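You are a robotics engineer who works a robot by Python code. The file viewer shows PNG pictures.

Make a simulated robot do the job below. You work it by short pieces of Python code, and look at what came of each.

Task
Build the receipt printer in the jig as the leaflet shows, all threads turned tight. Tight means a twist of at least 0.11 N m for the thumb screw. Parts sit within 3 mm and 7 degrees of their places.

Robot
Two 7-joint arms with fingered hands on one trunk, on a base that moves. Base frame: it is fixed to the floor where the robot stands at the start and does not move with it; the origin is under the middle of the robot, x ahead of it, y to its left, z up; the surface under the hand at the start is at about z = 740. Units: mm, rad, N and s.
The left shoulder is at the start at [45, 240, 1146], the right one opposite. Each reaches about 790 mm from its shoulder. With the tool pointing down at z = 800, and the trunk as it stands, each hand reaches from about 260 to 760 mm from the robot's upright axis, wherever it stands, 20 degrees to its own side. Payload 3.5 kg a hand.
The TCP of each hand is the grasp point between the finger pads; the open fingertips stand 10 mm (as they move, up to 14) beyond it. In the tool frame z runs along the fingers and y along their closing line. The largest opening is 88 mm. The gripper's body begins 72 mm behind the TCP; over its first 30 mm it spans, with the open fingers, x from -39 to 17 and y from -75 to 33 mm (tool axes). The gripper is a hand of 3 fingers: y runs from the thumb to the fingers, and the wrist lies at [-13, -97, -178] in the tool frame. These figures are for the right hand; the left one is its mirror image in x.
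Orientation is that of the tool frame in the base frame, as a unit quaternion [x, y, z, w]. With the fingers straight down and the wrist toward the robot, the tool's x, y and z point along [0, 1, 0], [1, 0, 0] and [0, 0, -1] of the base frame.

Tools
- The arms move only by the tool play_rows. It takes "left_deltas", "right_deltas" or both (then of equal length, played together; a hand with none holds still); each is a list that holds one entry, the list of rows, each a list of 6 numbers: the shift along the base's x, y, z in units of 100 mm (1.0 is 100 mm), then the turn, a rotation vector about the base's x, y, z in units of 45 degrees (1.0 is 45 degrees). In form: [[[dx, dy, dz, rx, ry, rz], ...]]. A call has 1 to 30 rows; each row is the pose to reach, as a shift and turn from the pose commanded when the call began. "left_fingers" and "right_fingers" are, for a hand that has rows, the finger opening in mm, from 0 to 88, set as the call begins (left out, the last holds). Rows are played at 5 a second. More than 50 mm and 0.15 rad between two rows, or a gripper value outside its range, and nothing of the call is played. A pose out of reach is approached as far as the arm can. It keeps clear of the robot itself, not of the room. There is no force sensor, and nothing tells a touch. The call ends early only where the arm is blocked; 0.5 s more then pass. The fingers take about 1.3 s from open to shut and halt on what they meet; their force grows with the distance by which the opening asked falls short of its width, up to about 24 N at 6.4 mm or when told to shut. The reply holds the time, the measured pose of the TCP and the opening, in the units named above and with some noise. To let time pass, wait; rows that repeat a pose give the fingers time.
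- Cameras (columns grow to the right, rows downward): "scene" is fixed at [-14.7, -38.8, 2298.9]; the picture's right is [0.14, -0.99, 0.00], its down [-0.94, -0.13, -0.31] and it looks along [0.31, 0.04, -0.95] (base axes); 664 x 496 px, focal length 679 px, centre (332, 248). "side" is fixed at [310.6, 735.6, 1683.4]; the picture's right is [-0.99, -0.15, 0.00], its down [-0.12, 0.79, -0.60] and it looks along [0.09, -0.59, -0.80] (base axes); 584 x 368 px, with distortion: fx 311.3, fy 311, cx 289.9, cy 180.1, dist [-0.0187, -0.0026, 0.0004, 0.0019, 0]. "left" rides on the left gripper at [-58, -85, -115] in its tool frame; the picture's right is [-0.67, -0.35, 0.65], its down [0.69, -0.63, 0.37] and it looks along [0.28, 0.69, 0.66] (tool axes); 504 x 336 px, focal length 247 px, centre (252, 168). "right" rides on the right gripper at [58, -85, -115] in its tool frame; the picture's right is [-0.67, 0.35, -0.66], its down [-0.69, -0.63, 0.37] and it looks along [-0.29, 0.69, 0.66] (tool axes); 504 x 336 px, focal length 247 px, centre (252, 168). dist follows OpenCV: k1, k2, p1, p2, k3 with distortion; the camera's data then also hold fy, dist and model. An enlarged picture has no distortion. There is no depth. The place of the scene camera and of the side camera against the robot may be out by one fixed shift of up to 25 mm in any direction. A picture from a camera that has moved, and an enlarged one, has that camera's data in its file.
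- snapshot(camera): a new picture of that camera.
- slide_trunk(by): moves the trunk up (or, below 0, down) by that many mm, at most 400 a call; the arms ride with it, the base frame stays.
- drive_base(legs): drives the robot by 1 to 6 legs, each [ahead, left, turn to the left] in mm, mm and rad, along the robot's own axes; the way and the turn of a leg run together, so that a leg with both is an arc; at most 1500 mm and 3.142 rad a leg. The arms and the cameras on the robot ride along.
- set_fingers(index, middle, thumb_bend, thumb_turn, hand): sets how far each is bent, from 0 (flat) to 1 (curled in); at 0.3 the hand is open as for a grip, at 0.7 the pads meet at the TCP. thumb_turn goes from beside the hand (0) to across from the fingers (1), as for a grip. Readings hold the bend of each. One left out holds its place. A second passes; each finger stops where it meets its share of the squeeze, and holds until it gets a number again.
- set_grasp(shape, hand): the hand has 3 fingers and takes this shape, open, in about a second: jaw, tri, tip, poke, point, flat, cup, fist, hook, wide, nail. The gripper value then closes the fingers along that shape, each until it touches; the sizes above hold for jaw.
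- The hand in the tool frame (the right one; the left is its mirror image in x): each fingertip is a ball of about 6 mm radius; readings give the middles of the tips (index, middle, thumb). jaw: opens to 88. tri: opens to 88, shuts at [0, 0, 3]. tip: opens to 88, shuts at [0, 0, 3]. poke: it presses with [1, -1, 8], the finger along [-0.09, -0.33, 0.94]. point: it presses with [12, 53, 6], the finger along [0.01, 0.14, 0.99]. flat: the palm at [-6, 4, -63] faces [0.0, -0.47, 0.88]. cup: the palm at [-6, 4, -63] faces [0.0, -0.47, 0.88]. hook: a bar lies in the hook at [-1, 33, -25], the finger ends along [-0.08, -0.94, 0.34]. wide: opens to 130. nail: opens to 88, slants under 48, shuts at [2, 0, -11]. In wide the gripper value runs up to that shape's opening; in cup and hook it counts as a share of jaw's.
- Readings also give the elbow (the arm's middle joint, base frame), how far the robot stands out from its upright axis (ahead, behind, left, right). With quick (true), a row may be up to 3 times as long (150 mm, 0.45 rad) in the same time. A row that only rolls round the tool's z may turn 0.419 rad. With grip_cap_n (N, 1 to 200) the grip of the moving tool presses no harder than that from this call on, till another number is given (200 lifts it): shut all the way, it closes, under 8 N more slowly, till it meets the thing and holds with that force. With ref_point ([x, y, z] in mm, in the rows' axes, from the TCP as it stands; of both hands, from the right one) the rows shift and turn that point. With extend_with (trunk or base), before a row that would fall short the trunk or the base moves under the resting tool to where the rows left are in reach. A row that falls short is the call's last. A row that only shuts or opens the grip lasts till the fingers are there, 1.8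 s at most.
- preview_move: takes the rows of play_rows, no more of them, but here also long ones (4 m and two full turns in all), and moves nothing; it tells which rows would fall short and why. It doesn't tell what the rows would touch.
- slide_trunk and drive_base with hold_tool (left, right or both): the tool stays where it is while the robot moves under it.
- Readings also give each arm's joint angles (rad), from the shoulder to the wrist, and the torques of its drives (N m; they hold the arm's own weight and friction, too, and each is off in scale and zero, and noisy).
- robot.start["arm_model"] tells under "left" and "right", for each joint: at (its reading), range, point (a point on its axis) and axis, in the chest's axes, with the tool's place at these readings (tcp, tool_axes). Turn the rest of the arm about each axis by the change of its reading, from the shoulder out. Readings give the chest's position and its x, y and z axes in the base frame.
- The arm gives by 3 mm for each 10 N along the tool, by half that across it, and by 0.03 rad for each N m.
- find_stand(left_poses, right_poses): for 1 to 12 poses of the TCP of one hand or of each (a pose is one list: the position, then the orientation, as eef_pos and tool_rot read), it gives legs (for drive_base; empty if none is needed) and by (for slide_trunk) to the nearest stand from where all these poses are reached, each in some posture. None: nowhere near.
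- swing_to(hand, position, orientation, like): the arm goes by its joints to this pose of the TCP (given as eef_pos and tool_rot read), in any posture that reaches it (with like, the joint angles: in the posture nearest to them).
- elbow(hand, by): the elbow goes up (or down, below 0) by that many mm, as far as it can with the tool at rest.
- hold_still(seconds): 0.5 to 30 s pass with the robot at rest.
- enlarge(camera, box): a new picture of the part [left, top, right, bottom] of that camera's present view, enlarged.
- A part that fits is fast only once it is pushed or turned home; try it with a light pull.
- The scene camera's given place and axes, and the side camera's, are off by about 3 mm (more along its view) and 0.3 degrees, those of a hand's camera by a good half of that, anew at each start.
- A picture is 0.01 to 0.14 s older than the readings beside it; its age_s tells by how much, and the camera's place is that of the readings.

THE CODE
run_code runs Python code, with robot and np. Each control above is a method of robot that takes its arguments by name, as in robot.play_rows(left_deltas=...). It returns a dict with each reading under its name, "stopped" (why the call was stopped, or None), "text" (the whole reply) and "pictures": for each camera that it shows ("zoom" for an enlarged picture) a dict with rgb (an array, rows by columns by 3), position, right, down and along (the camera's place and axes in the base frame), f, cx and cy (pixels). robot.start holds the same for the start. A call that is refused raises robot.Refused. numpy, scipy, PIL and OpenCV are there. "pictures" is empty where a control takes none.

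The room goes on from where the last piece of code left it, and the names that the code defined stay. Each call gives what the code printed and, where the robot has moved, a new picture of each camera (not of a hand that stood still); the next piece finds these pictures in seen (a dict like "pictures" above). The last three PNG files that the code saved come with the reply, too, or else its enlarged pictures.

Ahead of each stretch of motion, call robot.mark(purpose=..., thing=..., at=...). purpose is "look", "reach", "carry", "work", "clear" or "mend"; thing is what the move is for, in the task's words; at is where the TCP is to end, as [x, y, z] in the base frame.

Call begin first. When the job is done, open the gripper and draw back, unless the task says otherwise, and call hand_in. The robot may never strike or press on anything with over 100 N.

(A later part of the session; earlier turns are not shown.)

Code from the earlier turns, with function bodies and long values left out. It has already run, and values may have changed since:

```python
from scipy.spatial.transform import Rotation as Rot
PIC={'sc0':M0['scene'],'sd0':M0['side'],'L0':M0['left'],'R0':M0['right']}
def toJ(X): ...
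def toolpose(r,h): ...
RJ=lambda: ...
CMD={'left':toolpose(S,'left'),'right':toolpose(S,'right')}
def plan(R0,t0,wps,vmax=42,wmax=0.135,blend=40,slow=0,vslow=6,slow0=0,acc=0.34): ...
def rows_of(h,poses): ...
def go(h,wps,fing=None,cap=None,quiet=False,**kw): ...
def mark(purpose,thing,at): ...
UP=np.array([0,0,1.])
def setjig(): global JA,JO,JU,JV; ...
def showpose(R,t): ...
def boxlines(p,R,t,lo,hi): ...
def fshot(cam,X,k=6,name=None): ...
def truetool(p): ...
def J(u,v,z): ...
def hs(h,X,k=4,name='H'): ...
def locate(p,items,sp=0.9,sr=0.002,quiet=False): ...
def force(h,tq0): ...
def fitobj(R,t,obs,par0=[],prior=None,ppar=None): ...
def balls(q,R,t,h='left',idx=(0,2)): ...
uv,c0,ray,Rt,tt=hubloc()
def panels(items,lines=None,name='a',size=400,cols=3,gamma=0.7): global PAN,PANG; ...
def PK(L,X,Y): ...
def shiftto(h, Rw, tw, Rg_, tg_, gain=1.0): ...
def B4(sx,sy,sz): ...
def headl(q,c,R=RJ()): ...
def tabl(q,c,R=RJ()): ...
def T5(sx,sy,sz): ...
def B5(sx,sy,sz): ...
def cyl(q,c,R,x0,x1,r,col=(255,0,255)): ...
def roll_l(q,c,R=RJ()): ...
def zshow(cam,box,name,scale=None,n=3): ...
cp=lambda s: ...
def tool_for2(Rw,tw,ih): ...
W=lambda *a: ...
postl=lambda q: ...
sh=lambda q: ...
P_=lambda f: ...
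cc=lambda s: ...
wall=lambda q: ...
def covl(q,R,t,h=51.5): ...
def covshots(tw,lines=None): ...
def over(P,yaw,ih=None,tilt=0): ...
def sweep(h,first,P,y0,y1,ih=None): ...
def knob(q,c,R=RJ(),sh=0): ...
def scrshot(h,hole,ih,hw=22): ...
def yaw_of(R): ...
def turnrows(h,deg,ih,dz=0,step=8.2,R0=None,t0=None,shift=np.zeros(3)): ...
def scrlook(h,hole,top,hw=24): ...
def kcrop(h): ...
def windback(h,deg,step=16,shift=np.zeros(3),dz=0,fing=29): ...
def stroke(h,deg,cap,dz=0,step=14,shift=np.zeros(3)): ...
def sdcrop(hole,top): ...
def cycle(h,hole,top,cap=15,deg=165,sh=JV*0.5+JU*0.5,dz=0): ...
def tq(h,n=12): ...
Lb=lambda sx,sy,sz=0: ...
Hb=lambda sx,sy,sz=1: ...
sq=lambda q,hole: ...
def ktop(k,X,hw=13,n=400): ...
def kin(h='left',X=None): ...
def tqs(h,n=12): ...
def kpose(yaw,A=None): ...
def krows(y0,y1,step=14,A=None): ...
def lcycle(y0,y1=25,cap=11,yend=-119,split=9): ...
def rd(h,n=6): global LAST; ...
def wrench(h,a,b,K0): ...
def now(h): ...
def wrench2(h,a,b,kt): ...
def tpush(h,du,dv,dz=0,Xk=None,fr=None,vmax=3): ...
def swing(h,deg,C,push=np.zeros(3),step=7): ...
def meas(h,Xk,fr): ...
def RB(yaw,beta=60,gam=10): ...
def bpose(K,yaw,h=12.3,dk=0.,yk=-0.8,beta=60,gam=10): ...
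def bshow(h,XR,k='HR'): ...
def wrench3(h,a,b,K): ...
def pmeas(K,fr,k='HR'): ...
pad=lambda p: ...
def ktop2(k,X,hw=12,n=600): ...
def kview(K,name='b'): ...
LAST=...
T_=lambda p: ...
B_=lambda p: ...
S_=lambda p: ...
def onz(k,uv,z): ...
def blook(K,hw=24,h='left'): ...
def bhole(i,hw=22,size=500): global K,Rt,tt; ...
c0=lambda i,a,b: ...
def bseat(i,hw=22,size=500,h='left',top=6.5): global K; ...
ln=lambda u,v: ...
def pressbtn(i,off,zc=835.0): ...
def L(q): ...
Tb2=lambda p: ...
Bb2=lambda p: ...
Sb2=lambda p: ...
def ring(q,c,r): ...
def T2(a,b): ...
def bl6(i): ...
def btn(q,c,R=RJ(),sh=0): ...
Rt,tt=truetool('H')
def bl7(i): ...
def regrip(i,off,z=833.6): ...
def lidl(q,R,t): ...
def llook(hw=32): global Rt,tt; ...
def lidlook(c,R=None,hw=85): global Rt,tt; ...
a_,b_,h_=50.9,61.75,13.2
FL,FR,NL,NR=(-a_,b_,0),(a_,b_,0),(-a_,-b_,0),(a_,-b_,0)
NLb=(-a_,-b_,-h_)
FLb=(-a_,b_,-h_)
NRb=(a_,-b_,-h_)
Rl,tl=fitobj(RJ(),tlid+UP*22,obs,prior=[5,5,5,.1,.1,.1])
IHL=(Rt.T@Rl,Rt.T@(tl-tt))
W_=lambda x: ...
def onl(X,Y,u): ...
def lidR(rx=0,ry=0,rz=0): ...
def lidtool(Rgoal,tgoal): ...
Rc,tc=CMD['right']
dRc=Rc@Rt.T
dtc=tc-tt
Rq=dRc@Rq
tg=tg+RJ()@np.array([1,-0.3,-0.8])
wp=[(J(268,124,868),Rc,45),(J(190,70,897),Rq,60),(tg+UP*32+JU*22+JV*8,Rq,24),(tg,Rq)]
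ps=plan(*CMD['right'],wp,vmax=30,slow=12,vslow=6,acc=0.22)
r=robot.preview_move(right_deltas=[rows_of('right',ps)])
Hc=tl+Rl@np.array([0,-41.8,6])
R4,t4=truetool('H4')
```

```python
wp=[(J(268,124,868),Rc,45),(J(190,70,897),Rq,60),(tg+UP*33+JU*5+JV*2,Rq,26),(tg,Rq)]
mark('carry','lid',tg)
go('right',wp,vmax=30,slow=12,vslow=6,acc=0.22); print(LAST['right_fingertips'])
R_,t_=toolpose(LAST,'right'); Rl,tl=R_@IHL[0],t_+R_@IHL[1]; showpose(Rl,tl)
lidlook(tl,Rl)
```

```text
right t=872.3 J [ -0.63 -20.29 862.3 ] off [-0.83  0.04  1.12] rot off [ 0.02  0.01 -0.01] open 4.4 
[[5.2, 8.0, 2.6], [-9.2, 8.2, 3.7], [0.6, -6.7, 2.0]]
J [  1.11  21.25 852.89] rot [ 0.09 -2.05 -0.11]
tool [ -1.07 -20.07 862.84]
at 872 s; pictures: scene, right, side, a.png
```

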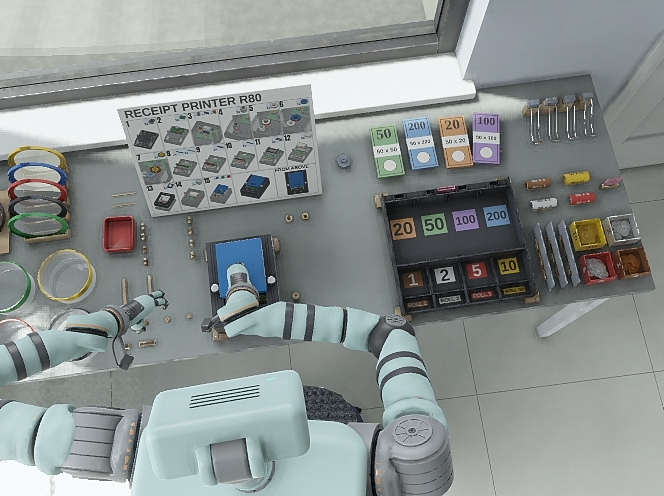

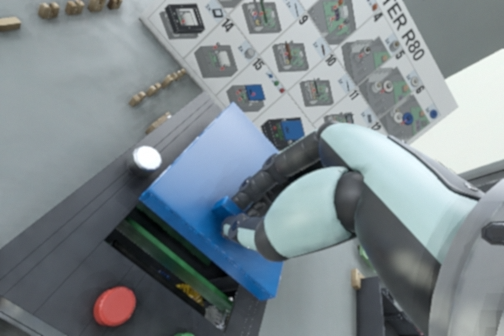

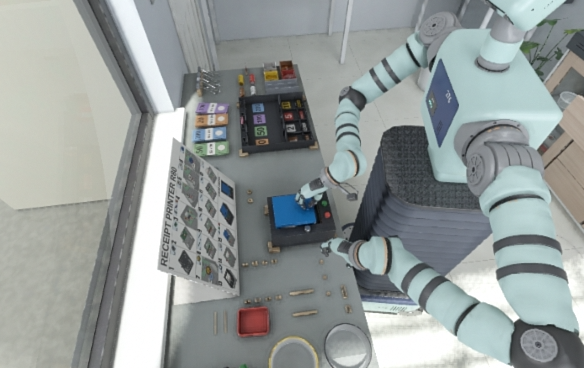

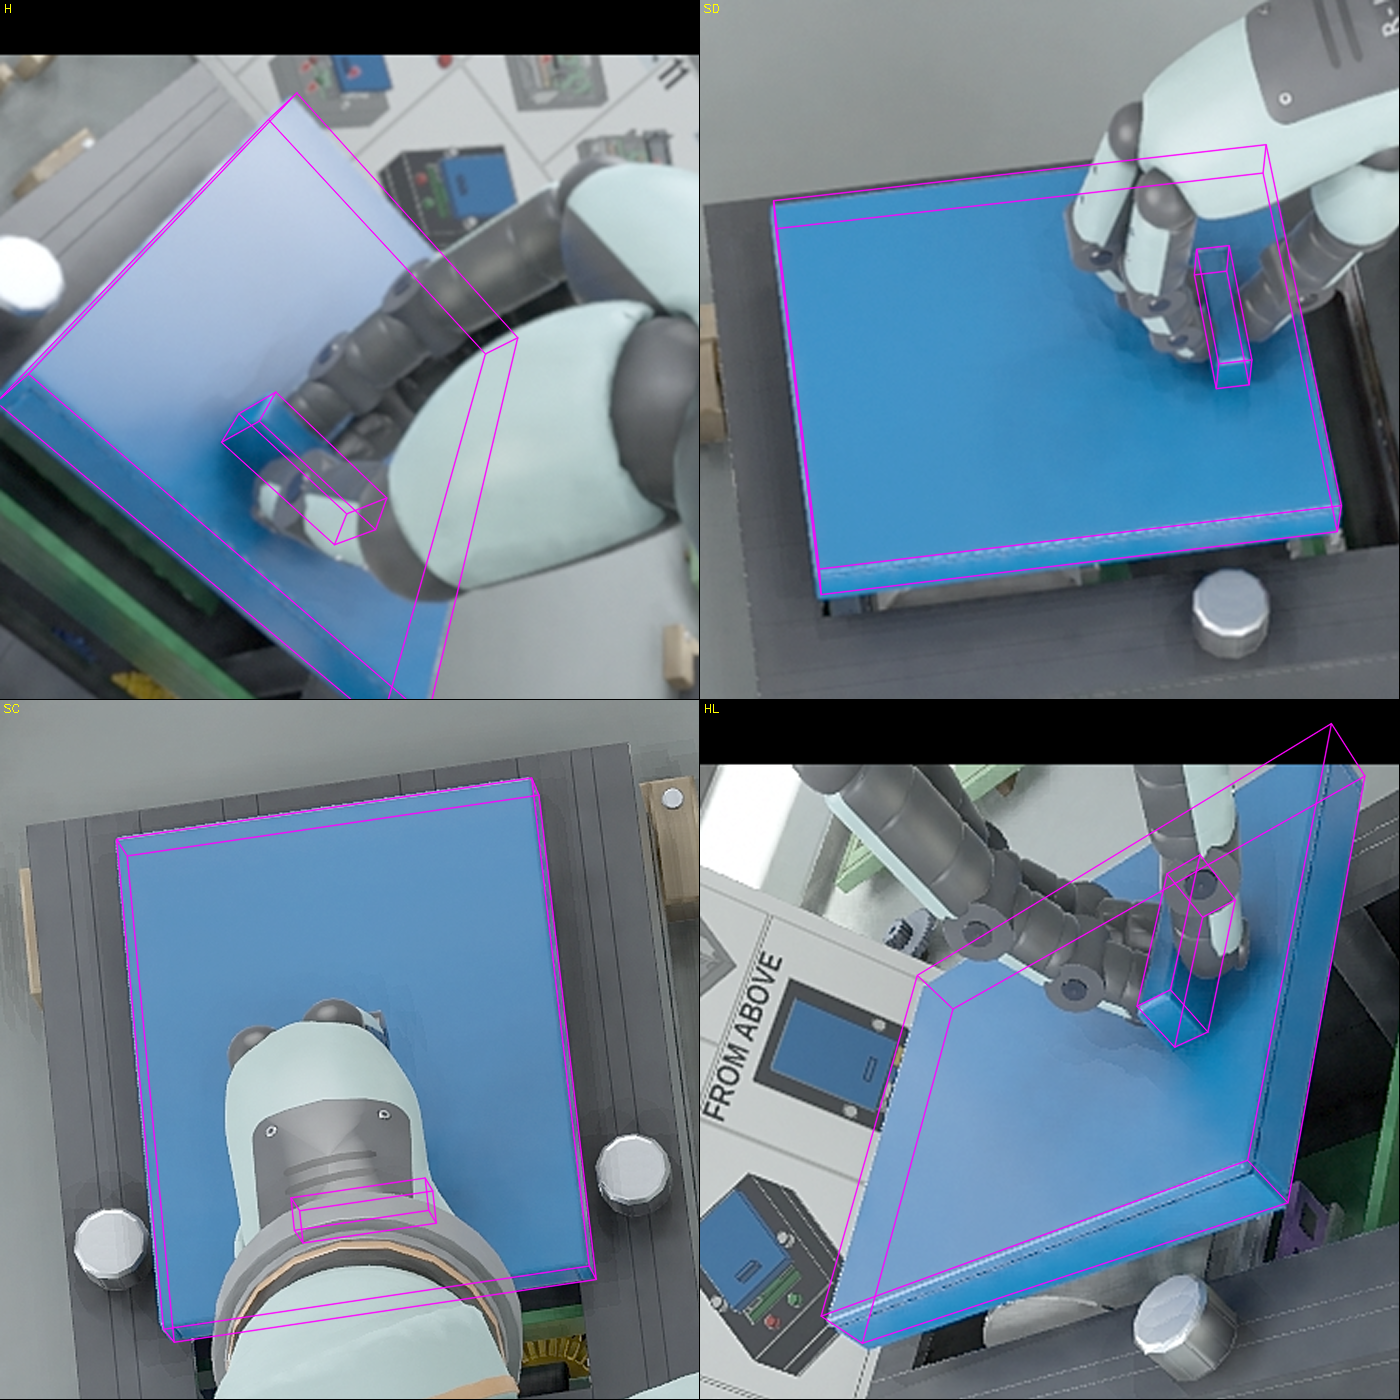

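```python
Rcv,tcv=RJ(),J(0.2,-0.4,822.8)
def both(q): return lidl(q,Rl,tl)[:6]+covl(q,Rcv,tcv)[1:2]+covl(q,Rcv,tcv)[6:7]
def lcorners(name='a',ov=True):
    W_=lambda x: tl+Rl@np.array(x,float)
    it=[('SC',W_(FL),14),('SC',W_(FR),14),('SC',W_(NLb),14),('SC',W_(NRb),14),('SD',W_(FR),14),('SD',W_(FLb),14),('SD',W_(NLb),14),('SD',W_((-46,-41,-20)),14),
        ('SC',tcv+Rcv@np.array([-75,100,0]),14),('SC',tcv+Rcv@np.array([75,100,0]),14),('SD',tcv+Rcv@np.array([75,100,0]),14),('SD',tcv+Rcv@np.array([-46.6,-61.8,0]),14)]
    fshot('side',(tl+tcv)/2,6,name='SD'); fshot('scene',(tl+tcv)/2,6,name='SC')
    panels(it,lines=both if ov else None,size=380,cols=4,name=name)
lcorners('a'); lcorners('b',False)
```

```text
at 872 s; pictures: a.png, b.png
```

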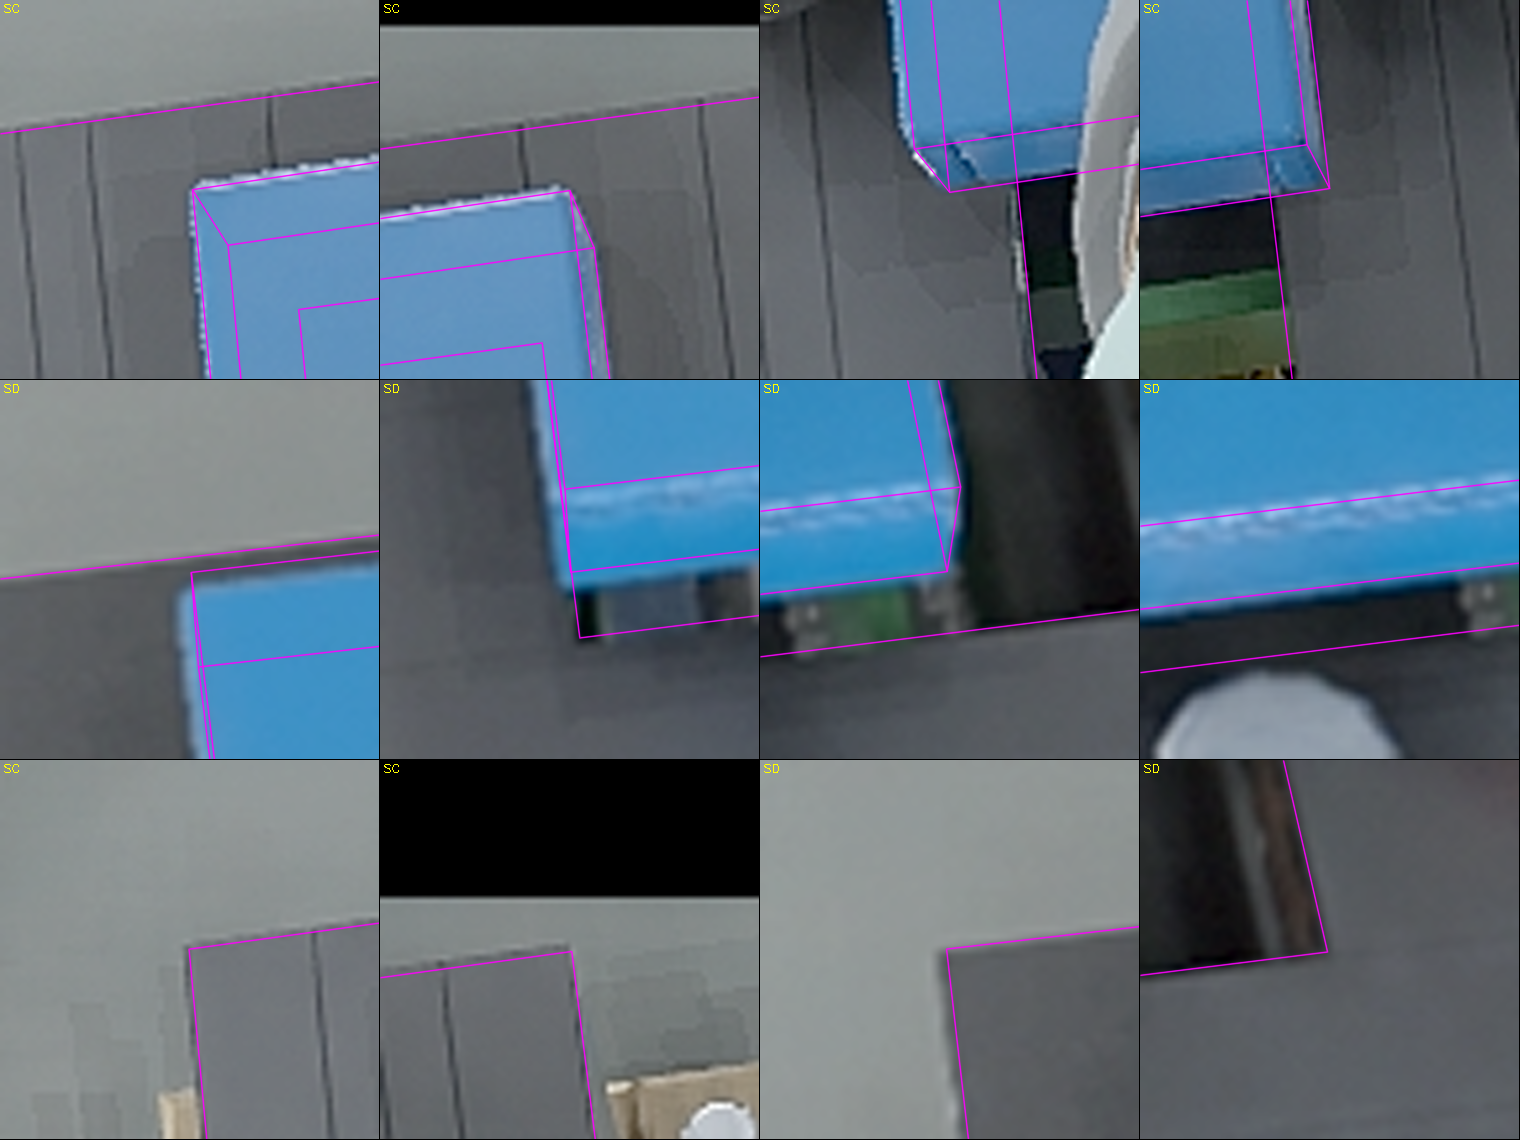

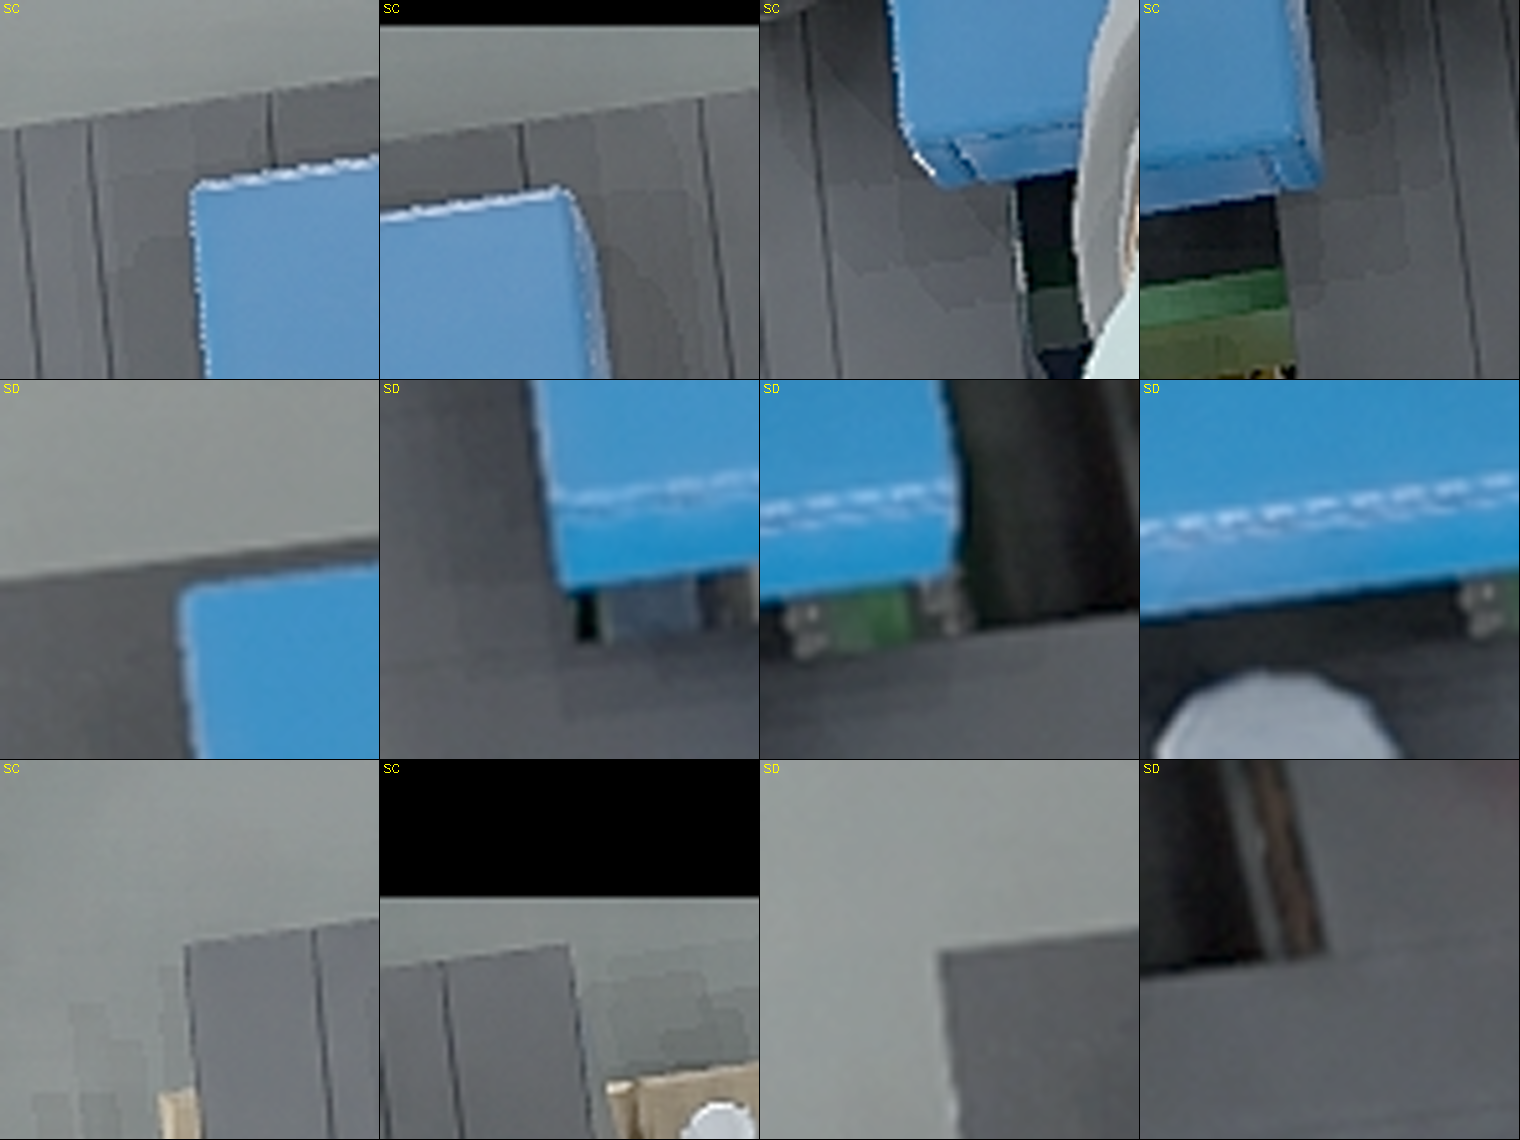

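```python
FRb=(a_,b_,-h_)
def lp(p,x): 
    x=np.array(x,float); return np.array([np.sign(x[0])*(a_+p[0]),np.sign(x[1])*(b_+p[1]),x[2] if x[2]<-1 else -0.3])
P1=lambda x:(lambda p: lp(p,x)); L2=lambda x,y:(lambda p:[lp(p,x),lp(p,y)])
obs=[PK(L2(FL,FR),300,166),PK(L2(FL,FR),470,198),PK(L2(FL,NL),197,290),PK(L2(FL,NL),891,50),PK(P1(NLb),944,191),PK(P1(NRb),1324,188),PK(L2(FRb,NRb),604,320),PK(L2(FRb,NRb),1311,50),
     PK(L2(FR,NR),300,574),PK(L2(FL,FR),187,680),PK(L2(FL,FR),535,420),PK(P1(FLb),561,591),PK(P1(NLb),950,579),PK(L2(NL,NR),948,420),PK(L2(FLb,NLb),1300,601)]
Rl,tl=fitobj(Rl,tl,obs,par0=[0,0],prior=[3,3,3,.03,.03,.03],ppar=[.5,.5])
obs=[PK((-75,100,0),186,945),PK((75,100,0),569,945),PK((75,100,0),939,953),PK((-46.6,-61.8,0),1326,954),PK((-46.6,83.1,0),575,645),PK([(-46.6,-61.8,0),(-46.6,83.1,0)],1019,250),PK([(46.6,-61.8,0),(46.6,83.1,0)],1288,290),PK([(-46.6,-61.8,0),(-46.6,83.1,0)],1080,619)]
Rcv,tcv=fitobj(Rcv,tcv,obs,prior=[3,3,.2,.001,.001,.03])
hs('right',tl,1.5,'H'); Rt,tt=truetool('H'); IHL=(Rt.T@Rl,Rt.T@(tl-tt))
def tabs():
    for nm,x in(('LN',(-46.3,-49,-18.8)),('LF',(-46.3,58,-18.8)),('RN',(46.3,-49,-18.8)),('RF',(46.3,58,-18.8))): print(nm,(Rcv.T@(tl+Rl@np.array(x)-tcv)).round(2),end=' ')
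    print('centre',(Rcv.T@(tl-tcv)).round(2),'rot',np.degrees(Rot.from_matrix(Rcv.T@Rl).as_rotvec()).round(2))
tabs()
```

```text
res/sigma [-0.3  0.1  0.1  1.1 -1.4  0.8  0.5  0.1 -0.4 -0.4  0.3 -0.1 -0.9 -0.9  0.4 -0.1 -0.2  1.1  0.6] par [0.24 0.56]
J [  0.68  21.9  852.25] rot [-0.84 -2.31 -0.17]
res/sigma [-0.3  0.4 -0.5  0.2  0.2  0.  -1.  -0.3  0.2 -1.1 -1.3  2.2 -0.5] par []
J [  0.1   -0.02 822.69] rot [-0.   -0.01  0.09]
LN [-45.12 -27.16   9.64] LF [-44.62  79.83   8.08] RN [ 47.4  -27.55  13.36] RF [47.91 79.44 11.81] centre [ 0.62 21.92 29.57] rot [-0.84 -2.3  -0.26]
at 872 s; pictures: 3058_zoom.png
```

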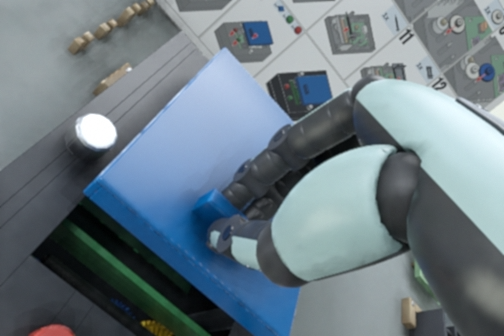

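```python
def cvp(u,v,z): return tcv+Rcv@np.array([u,v,z],float)
def cvR(rx=0,ry=0,rz=0): return Rcv@Rot.from_rotvec(np.radians([rx,ry,rz])).as_matrix()
w=shiftto('right',Rl,tl,cvR(0,-2.3,0),cvp(1.1,21.7,18.4))
mark('carry','lid',w[0]); tq0=now('right')[0]
go('right',[w],vmax=3.5); print(force('right',tq0))
hs('right',tl,1.5,'H'); Rt,tt=truetool('H'); Rl,tl=Rt@IHL[0],tt+Rt@IHL[1]; tabs()
lcorners('a')
hs('left',tl+Rl@np.array([-50,0,-13]),3,'HL'); panels([('HL',tl+Rl@np.array([-50,0,-13]),65)],size=900,cols=1,name='b',gamma=0.55)
```

```text
right t=873.9 J [ -1.61 -21.15 851.  ] off [-2.5  -0.47  1.61] rot off [-0.1  -0.2   0.22] open 4.4 
[ 0.32 -1.4   1.4 ]
LN [-45.82 -28.12  -1.61] LF [-46.3   78.88  -1.78] RN [ 46.69 -27.7    2.36] RF [46.22 79.29  2.2 ] centre [-0.59 21.11 19.08] rot [-0.08 -2.46  0.26]
at 874 s; pictures: scene, right, side, a.png, b.png
```

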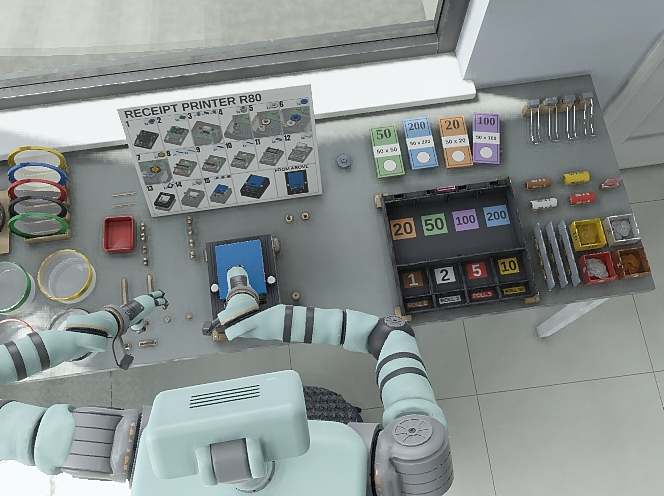

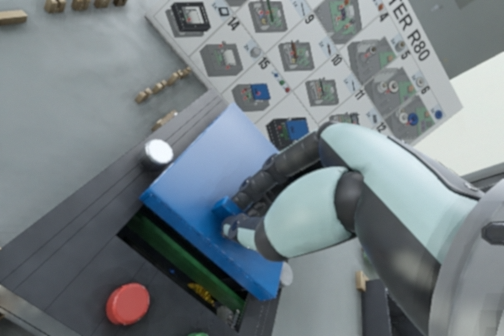

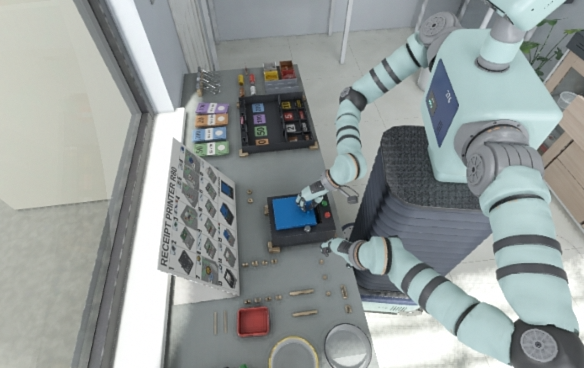

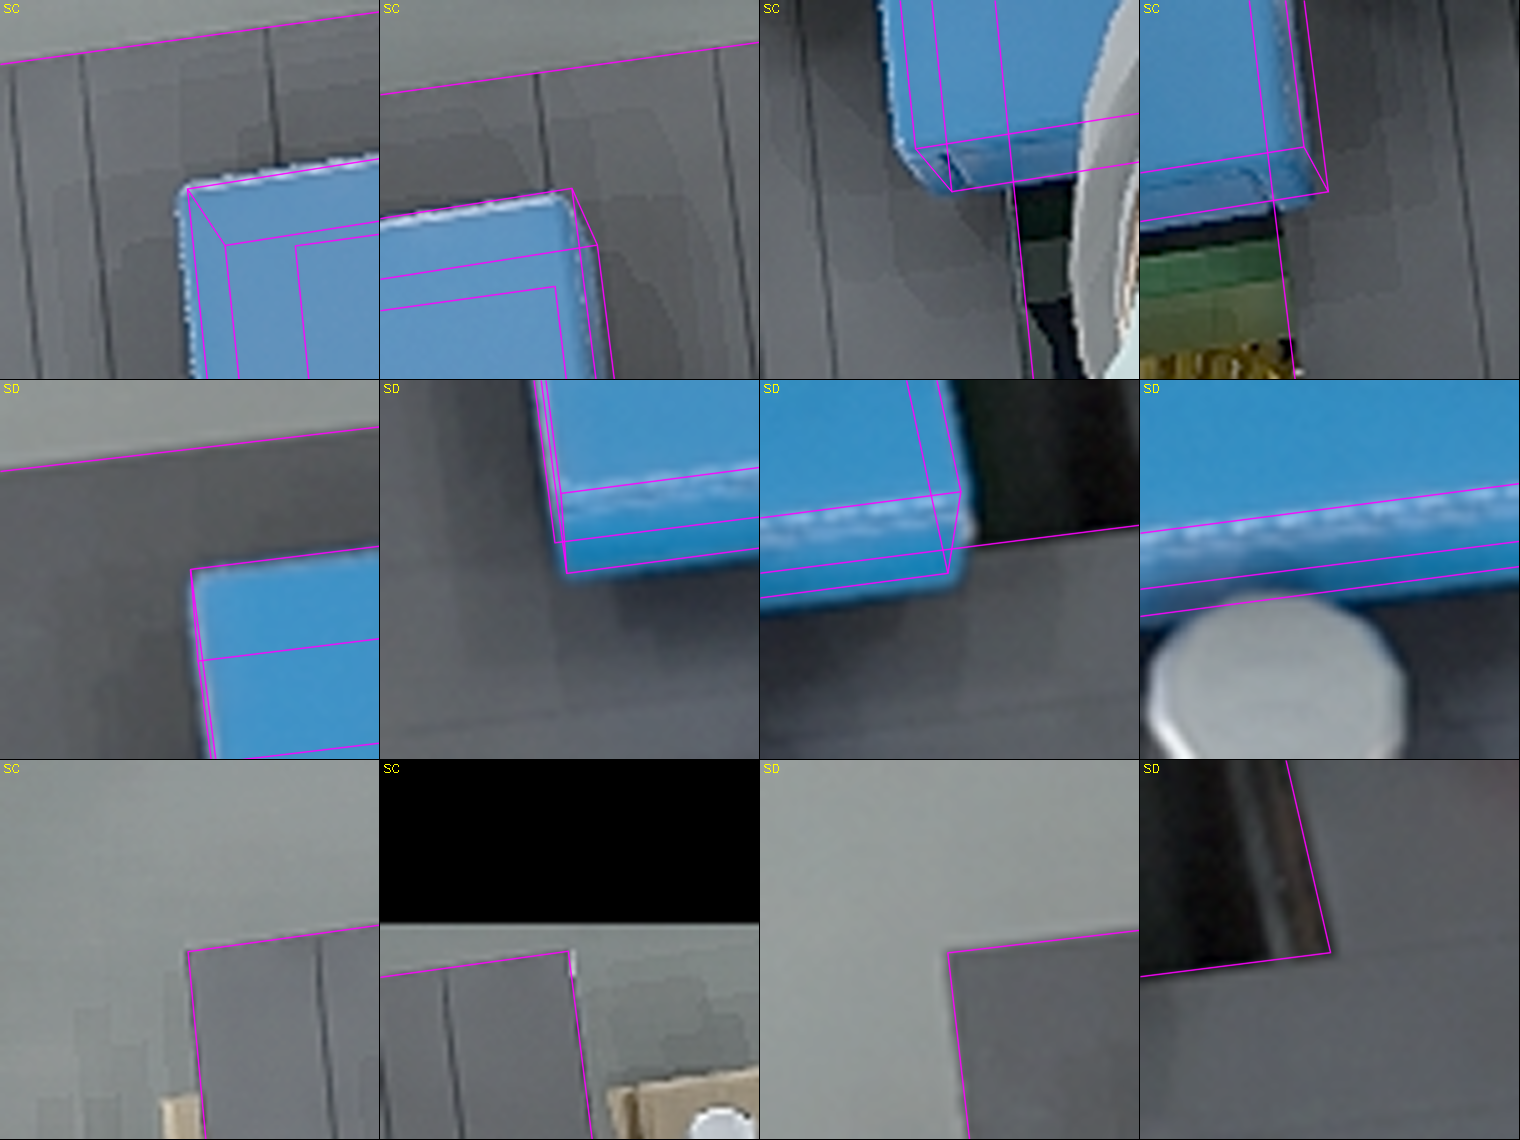

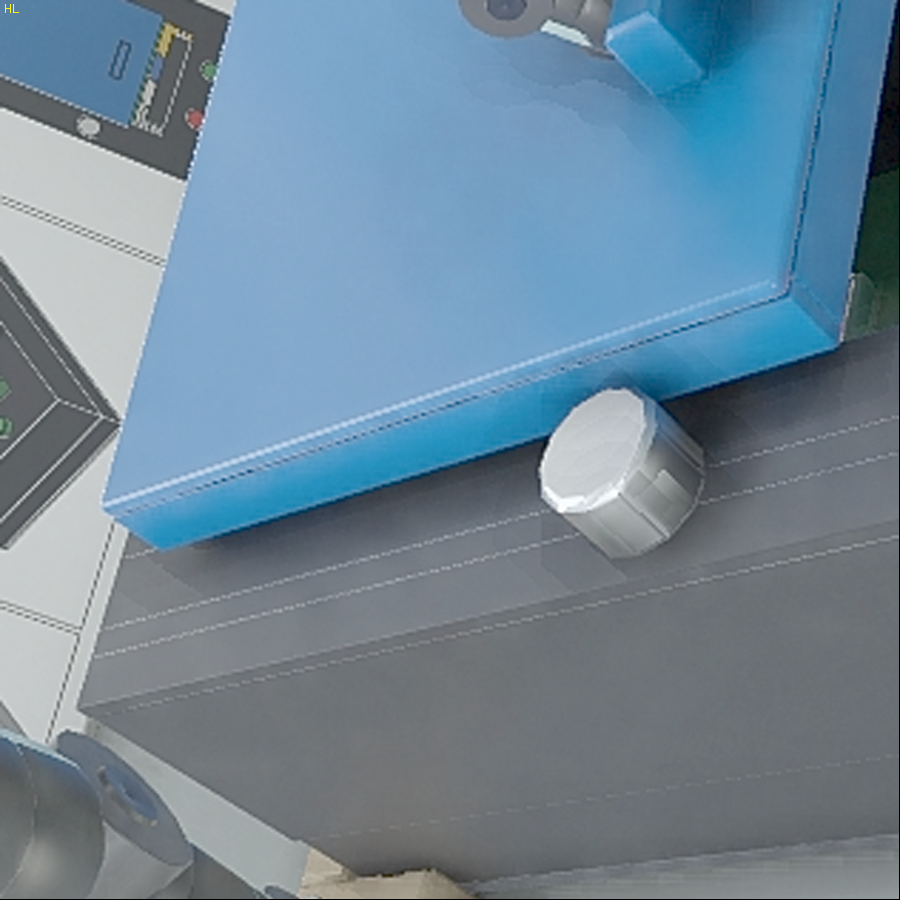

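```python
a_,b_=51.14,62.3
FL,FR,NL,NR=(-a_,b_,-.3),(a_,b_,-.3),(-a_,-b_,-.3),(a_,-b_,-.3); NLb=(-a_,-b_,-h_); FLb=(-a_,b_,-h_); NRb=(a_,-b_,-h_); FRb=(a_,b_,-h_)
def lidl(q,R,t):
    return boxlines(q,R,t,(-a_,-b_,-13.2),(a_,b_,-0.3))+boxlines(q,R,t,(-16,-45.8,0),(16,-37.8,12))
lcorners('b',False)
```

```text
at 874 s; pictures: b.png
```

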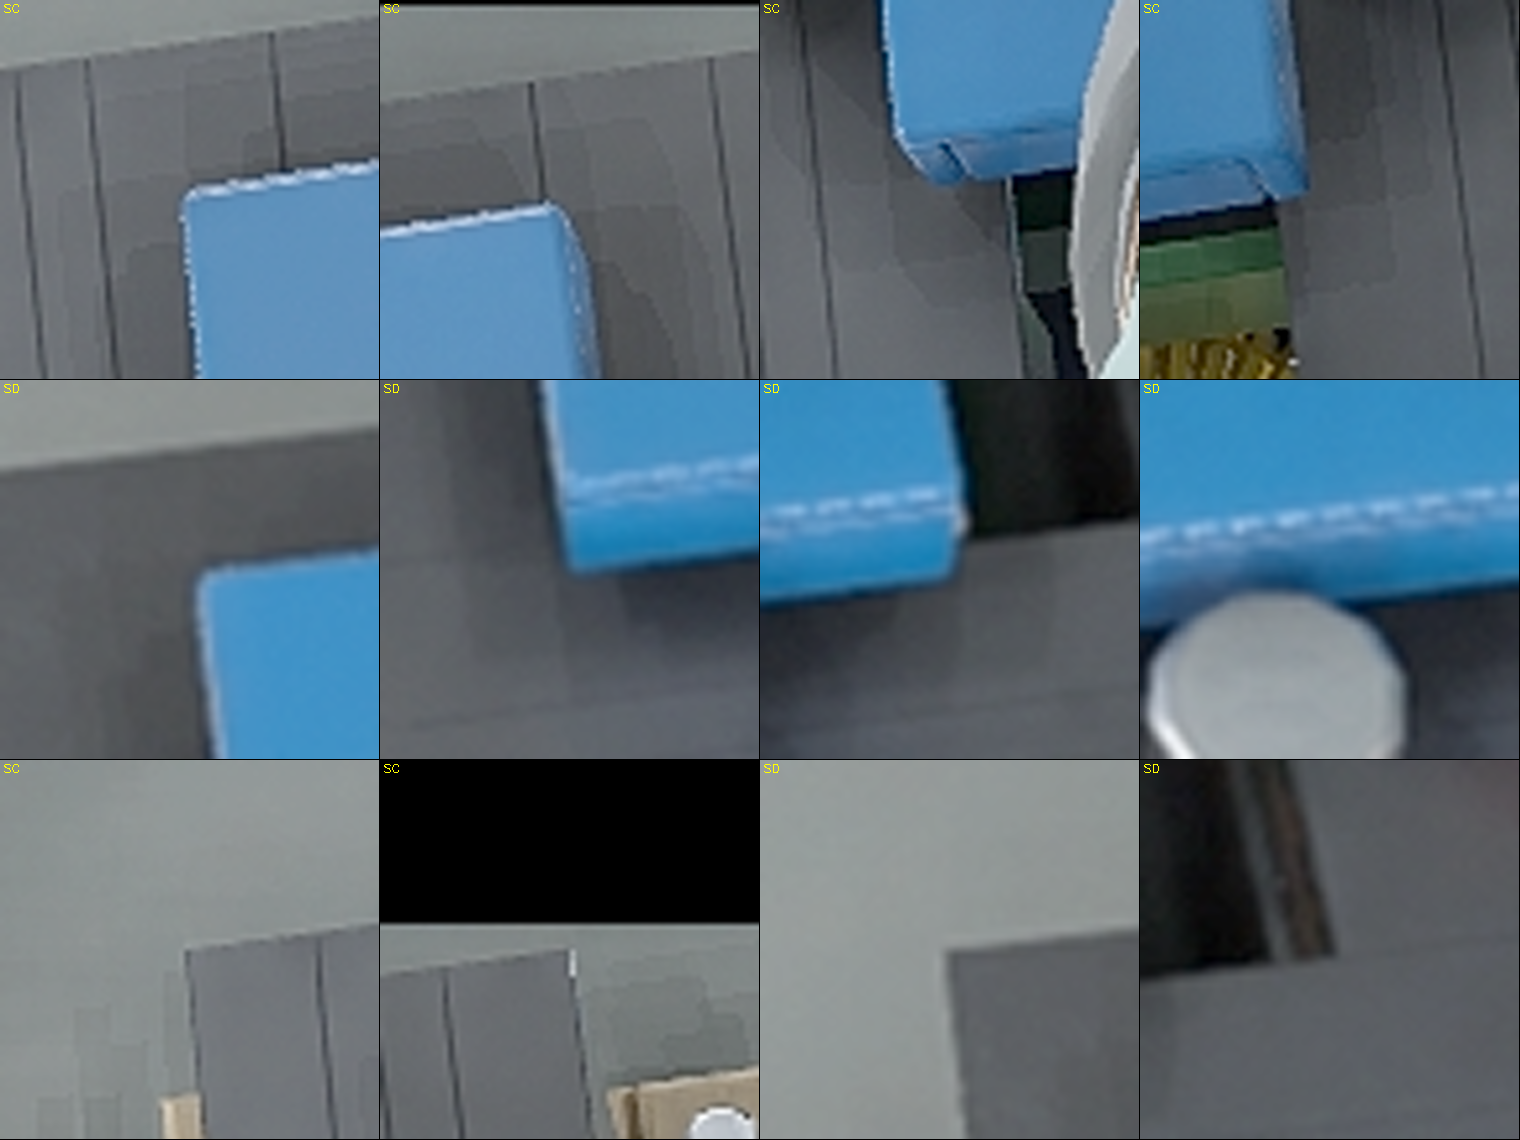

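```python
obs=[PK([FL,FR],300,171),PK([FL,FR],470,214),PK([FL,NL],190,290),PK([FL,NL],884,50),PK(NLb,936,187),PK(NRb,1309,194),PK([FRb,NRb],594,320),PK([FRb,NRb],1295,50),
     PK([FR,NR],300,557),PK([FL,FR],207,680),PK([FL,FR],545,420),PK(FLb,569,577),PK(NLb,950,580),PK([NL,NR],950,420),PK([FLb,NLb],1450,588)]
Rl,tl=fitobj(Rl,tl,obs,prior=[3,3,3,.03,.03,.03]); tabs()
hs('left',tl+Rl@np.array([-50,50,-13]),6,'HL1'); hs('left',tl+Rl@np.array([-50,-50,-13]),6,'HL2')
panels([('HL1',tl+Rl@np.array([-50,45,-13]),28),('HL2',tl+Rl@np.array([-50,-45,-13]),28)],size=750,cols=2,name='b',gamma=0.45)
```

```text
res/sigma [ 0.1  1.   0.5  0.6 -1.1  0.6  0.4 -0.4  0.5 -0.5 -0.6 -0.7 -1.4 -0.7 -0.   0.3 -0.5  1.  -0.3] par []
J [ -1.42  20.94 842.2 ] rot [-0.4  -2.83  0.05]
LN [-46.84 -28.14  -1.21] LF [-46.75  78.86  -1.95] RN [ 45.64 -28.19   3.36] RF [45.74 78.81  2.62] centre [-1.48 20.96 19.51] rot [-0.4  -2.83 -0.04]
at 874 s; pictures: b.png
```

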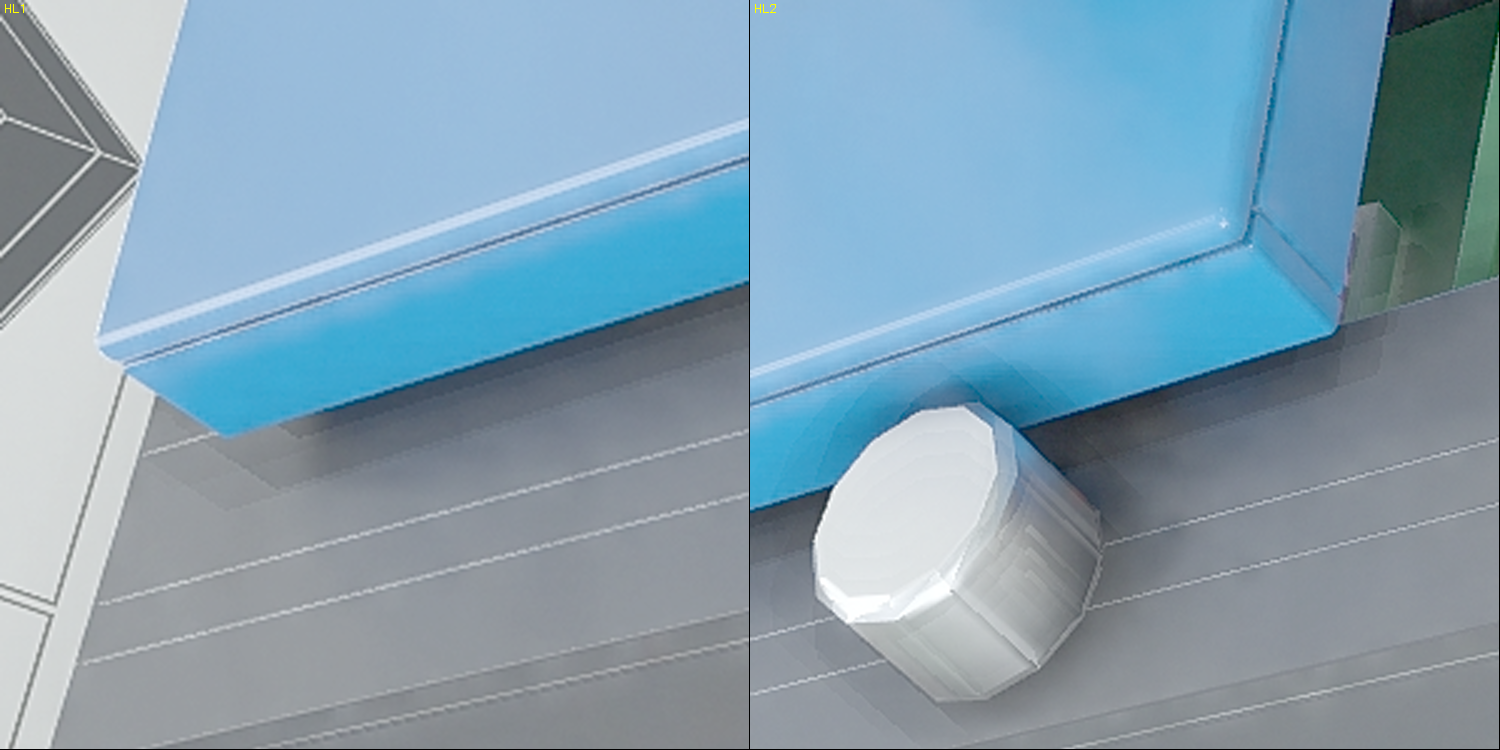

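```python
hs('right',tl,1.5,'H'); Rt,tt=truetool('H'); IHL=(Rt.T@Rl,Rt.T@(tl-tt))
w=shiftto('right',Rl,tl,cvR(0,0,0),cvp(-0.35,21.4,15.0))
mark('carry','lid',w[0]); tq0=now('right')[0]
go('right',[w],vmax=1.8,wmax=0.018); print(force('right',tq0))
hs('right',tl,1.5,'H'); Rt,tt=truetool('H'); Rl,tl=Rt@IHL[0],tt+Rt@IHL[1]; tabs()
lcorners('a'); lcorners('b',False)
```

```text
right t=875.3 J [  0.89 -20.12 847.2 ] off [-1.51  0.17  2.73] rot off [-0.19 -0.2   0.16] open 4.4 
[-0.49  1.09  2.64]
LN [-45.79 -27.11  -3.55] LF [-45.65  79.89  -3.85] RN [ 46.81 -27.23  -3.52] RF [46.95 79.77 -3.82] centre [ 0.57 21.88 15.13] rot [-0.16 -0.01 -0.07]
at 875 s; pictures: scene, right, side, a.png, b.png
```

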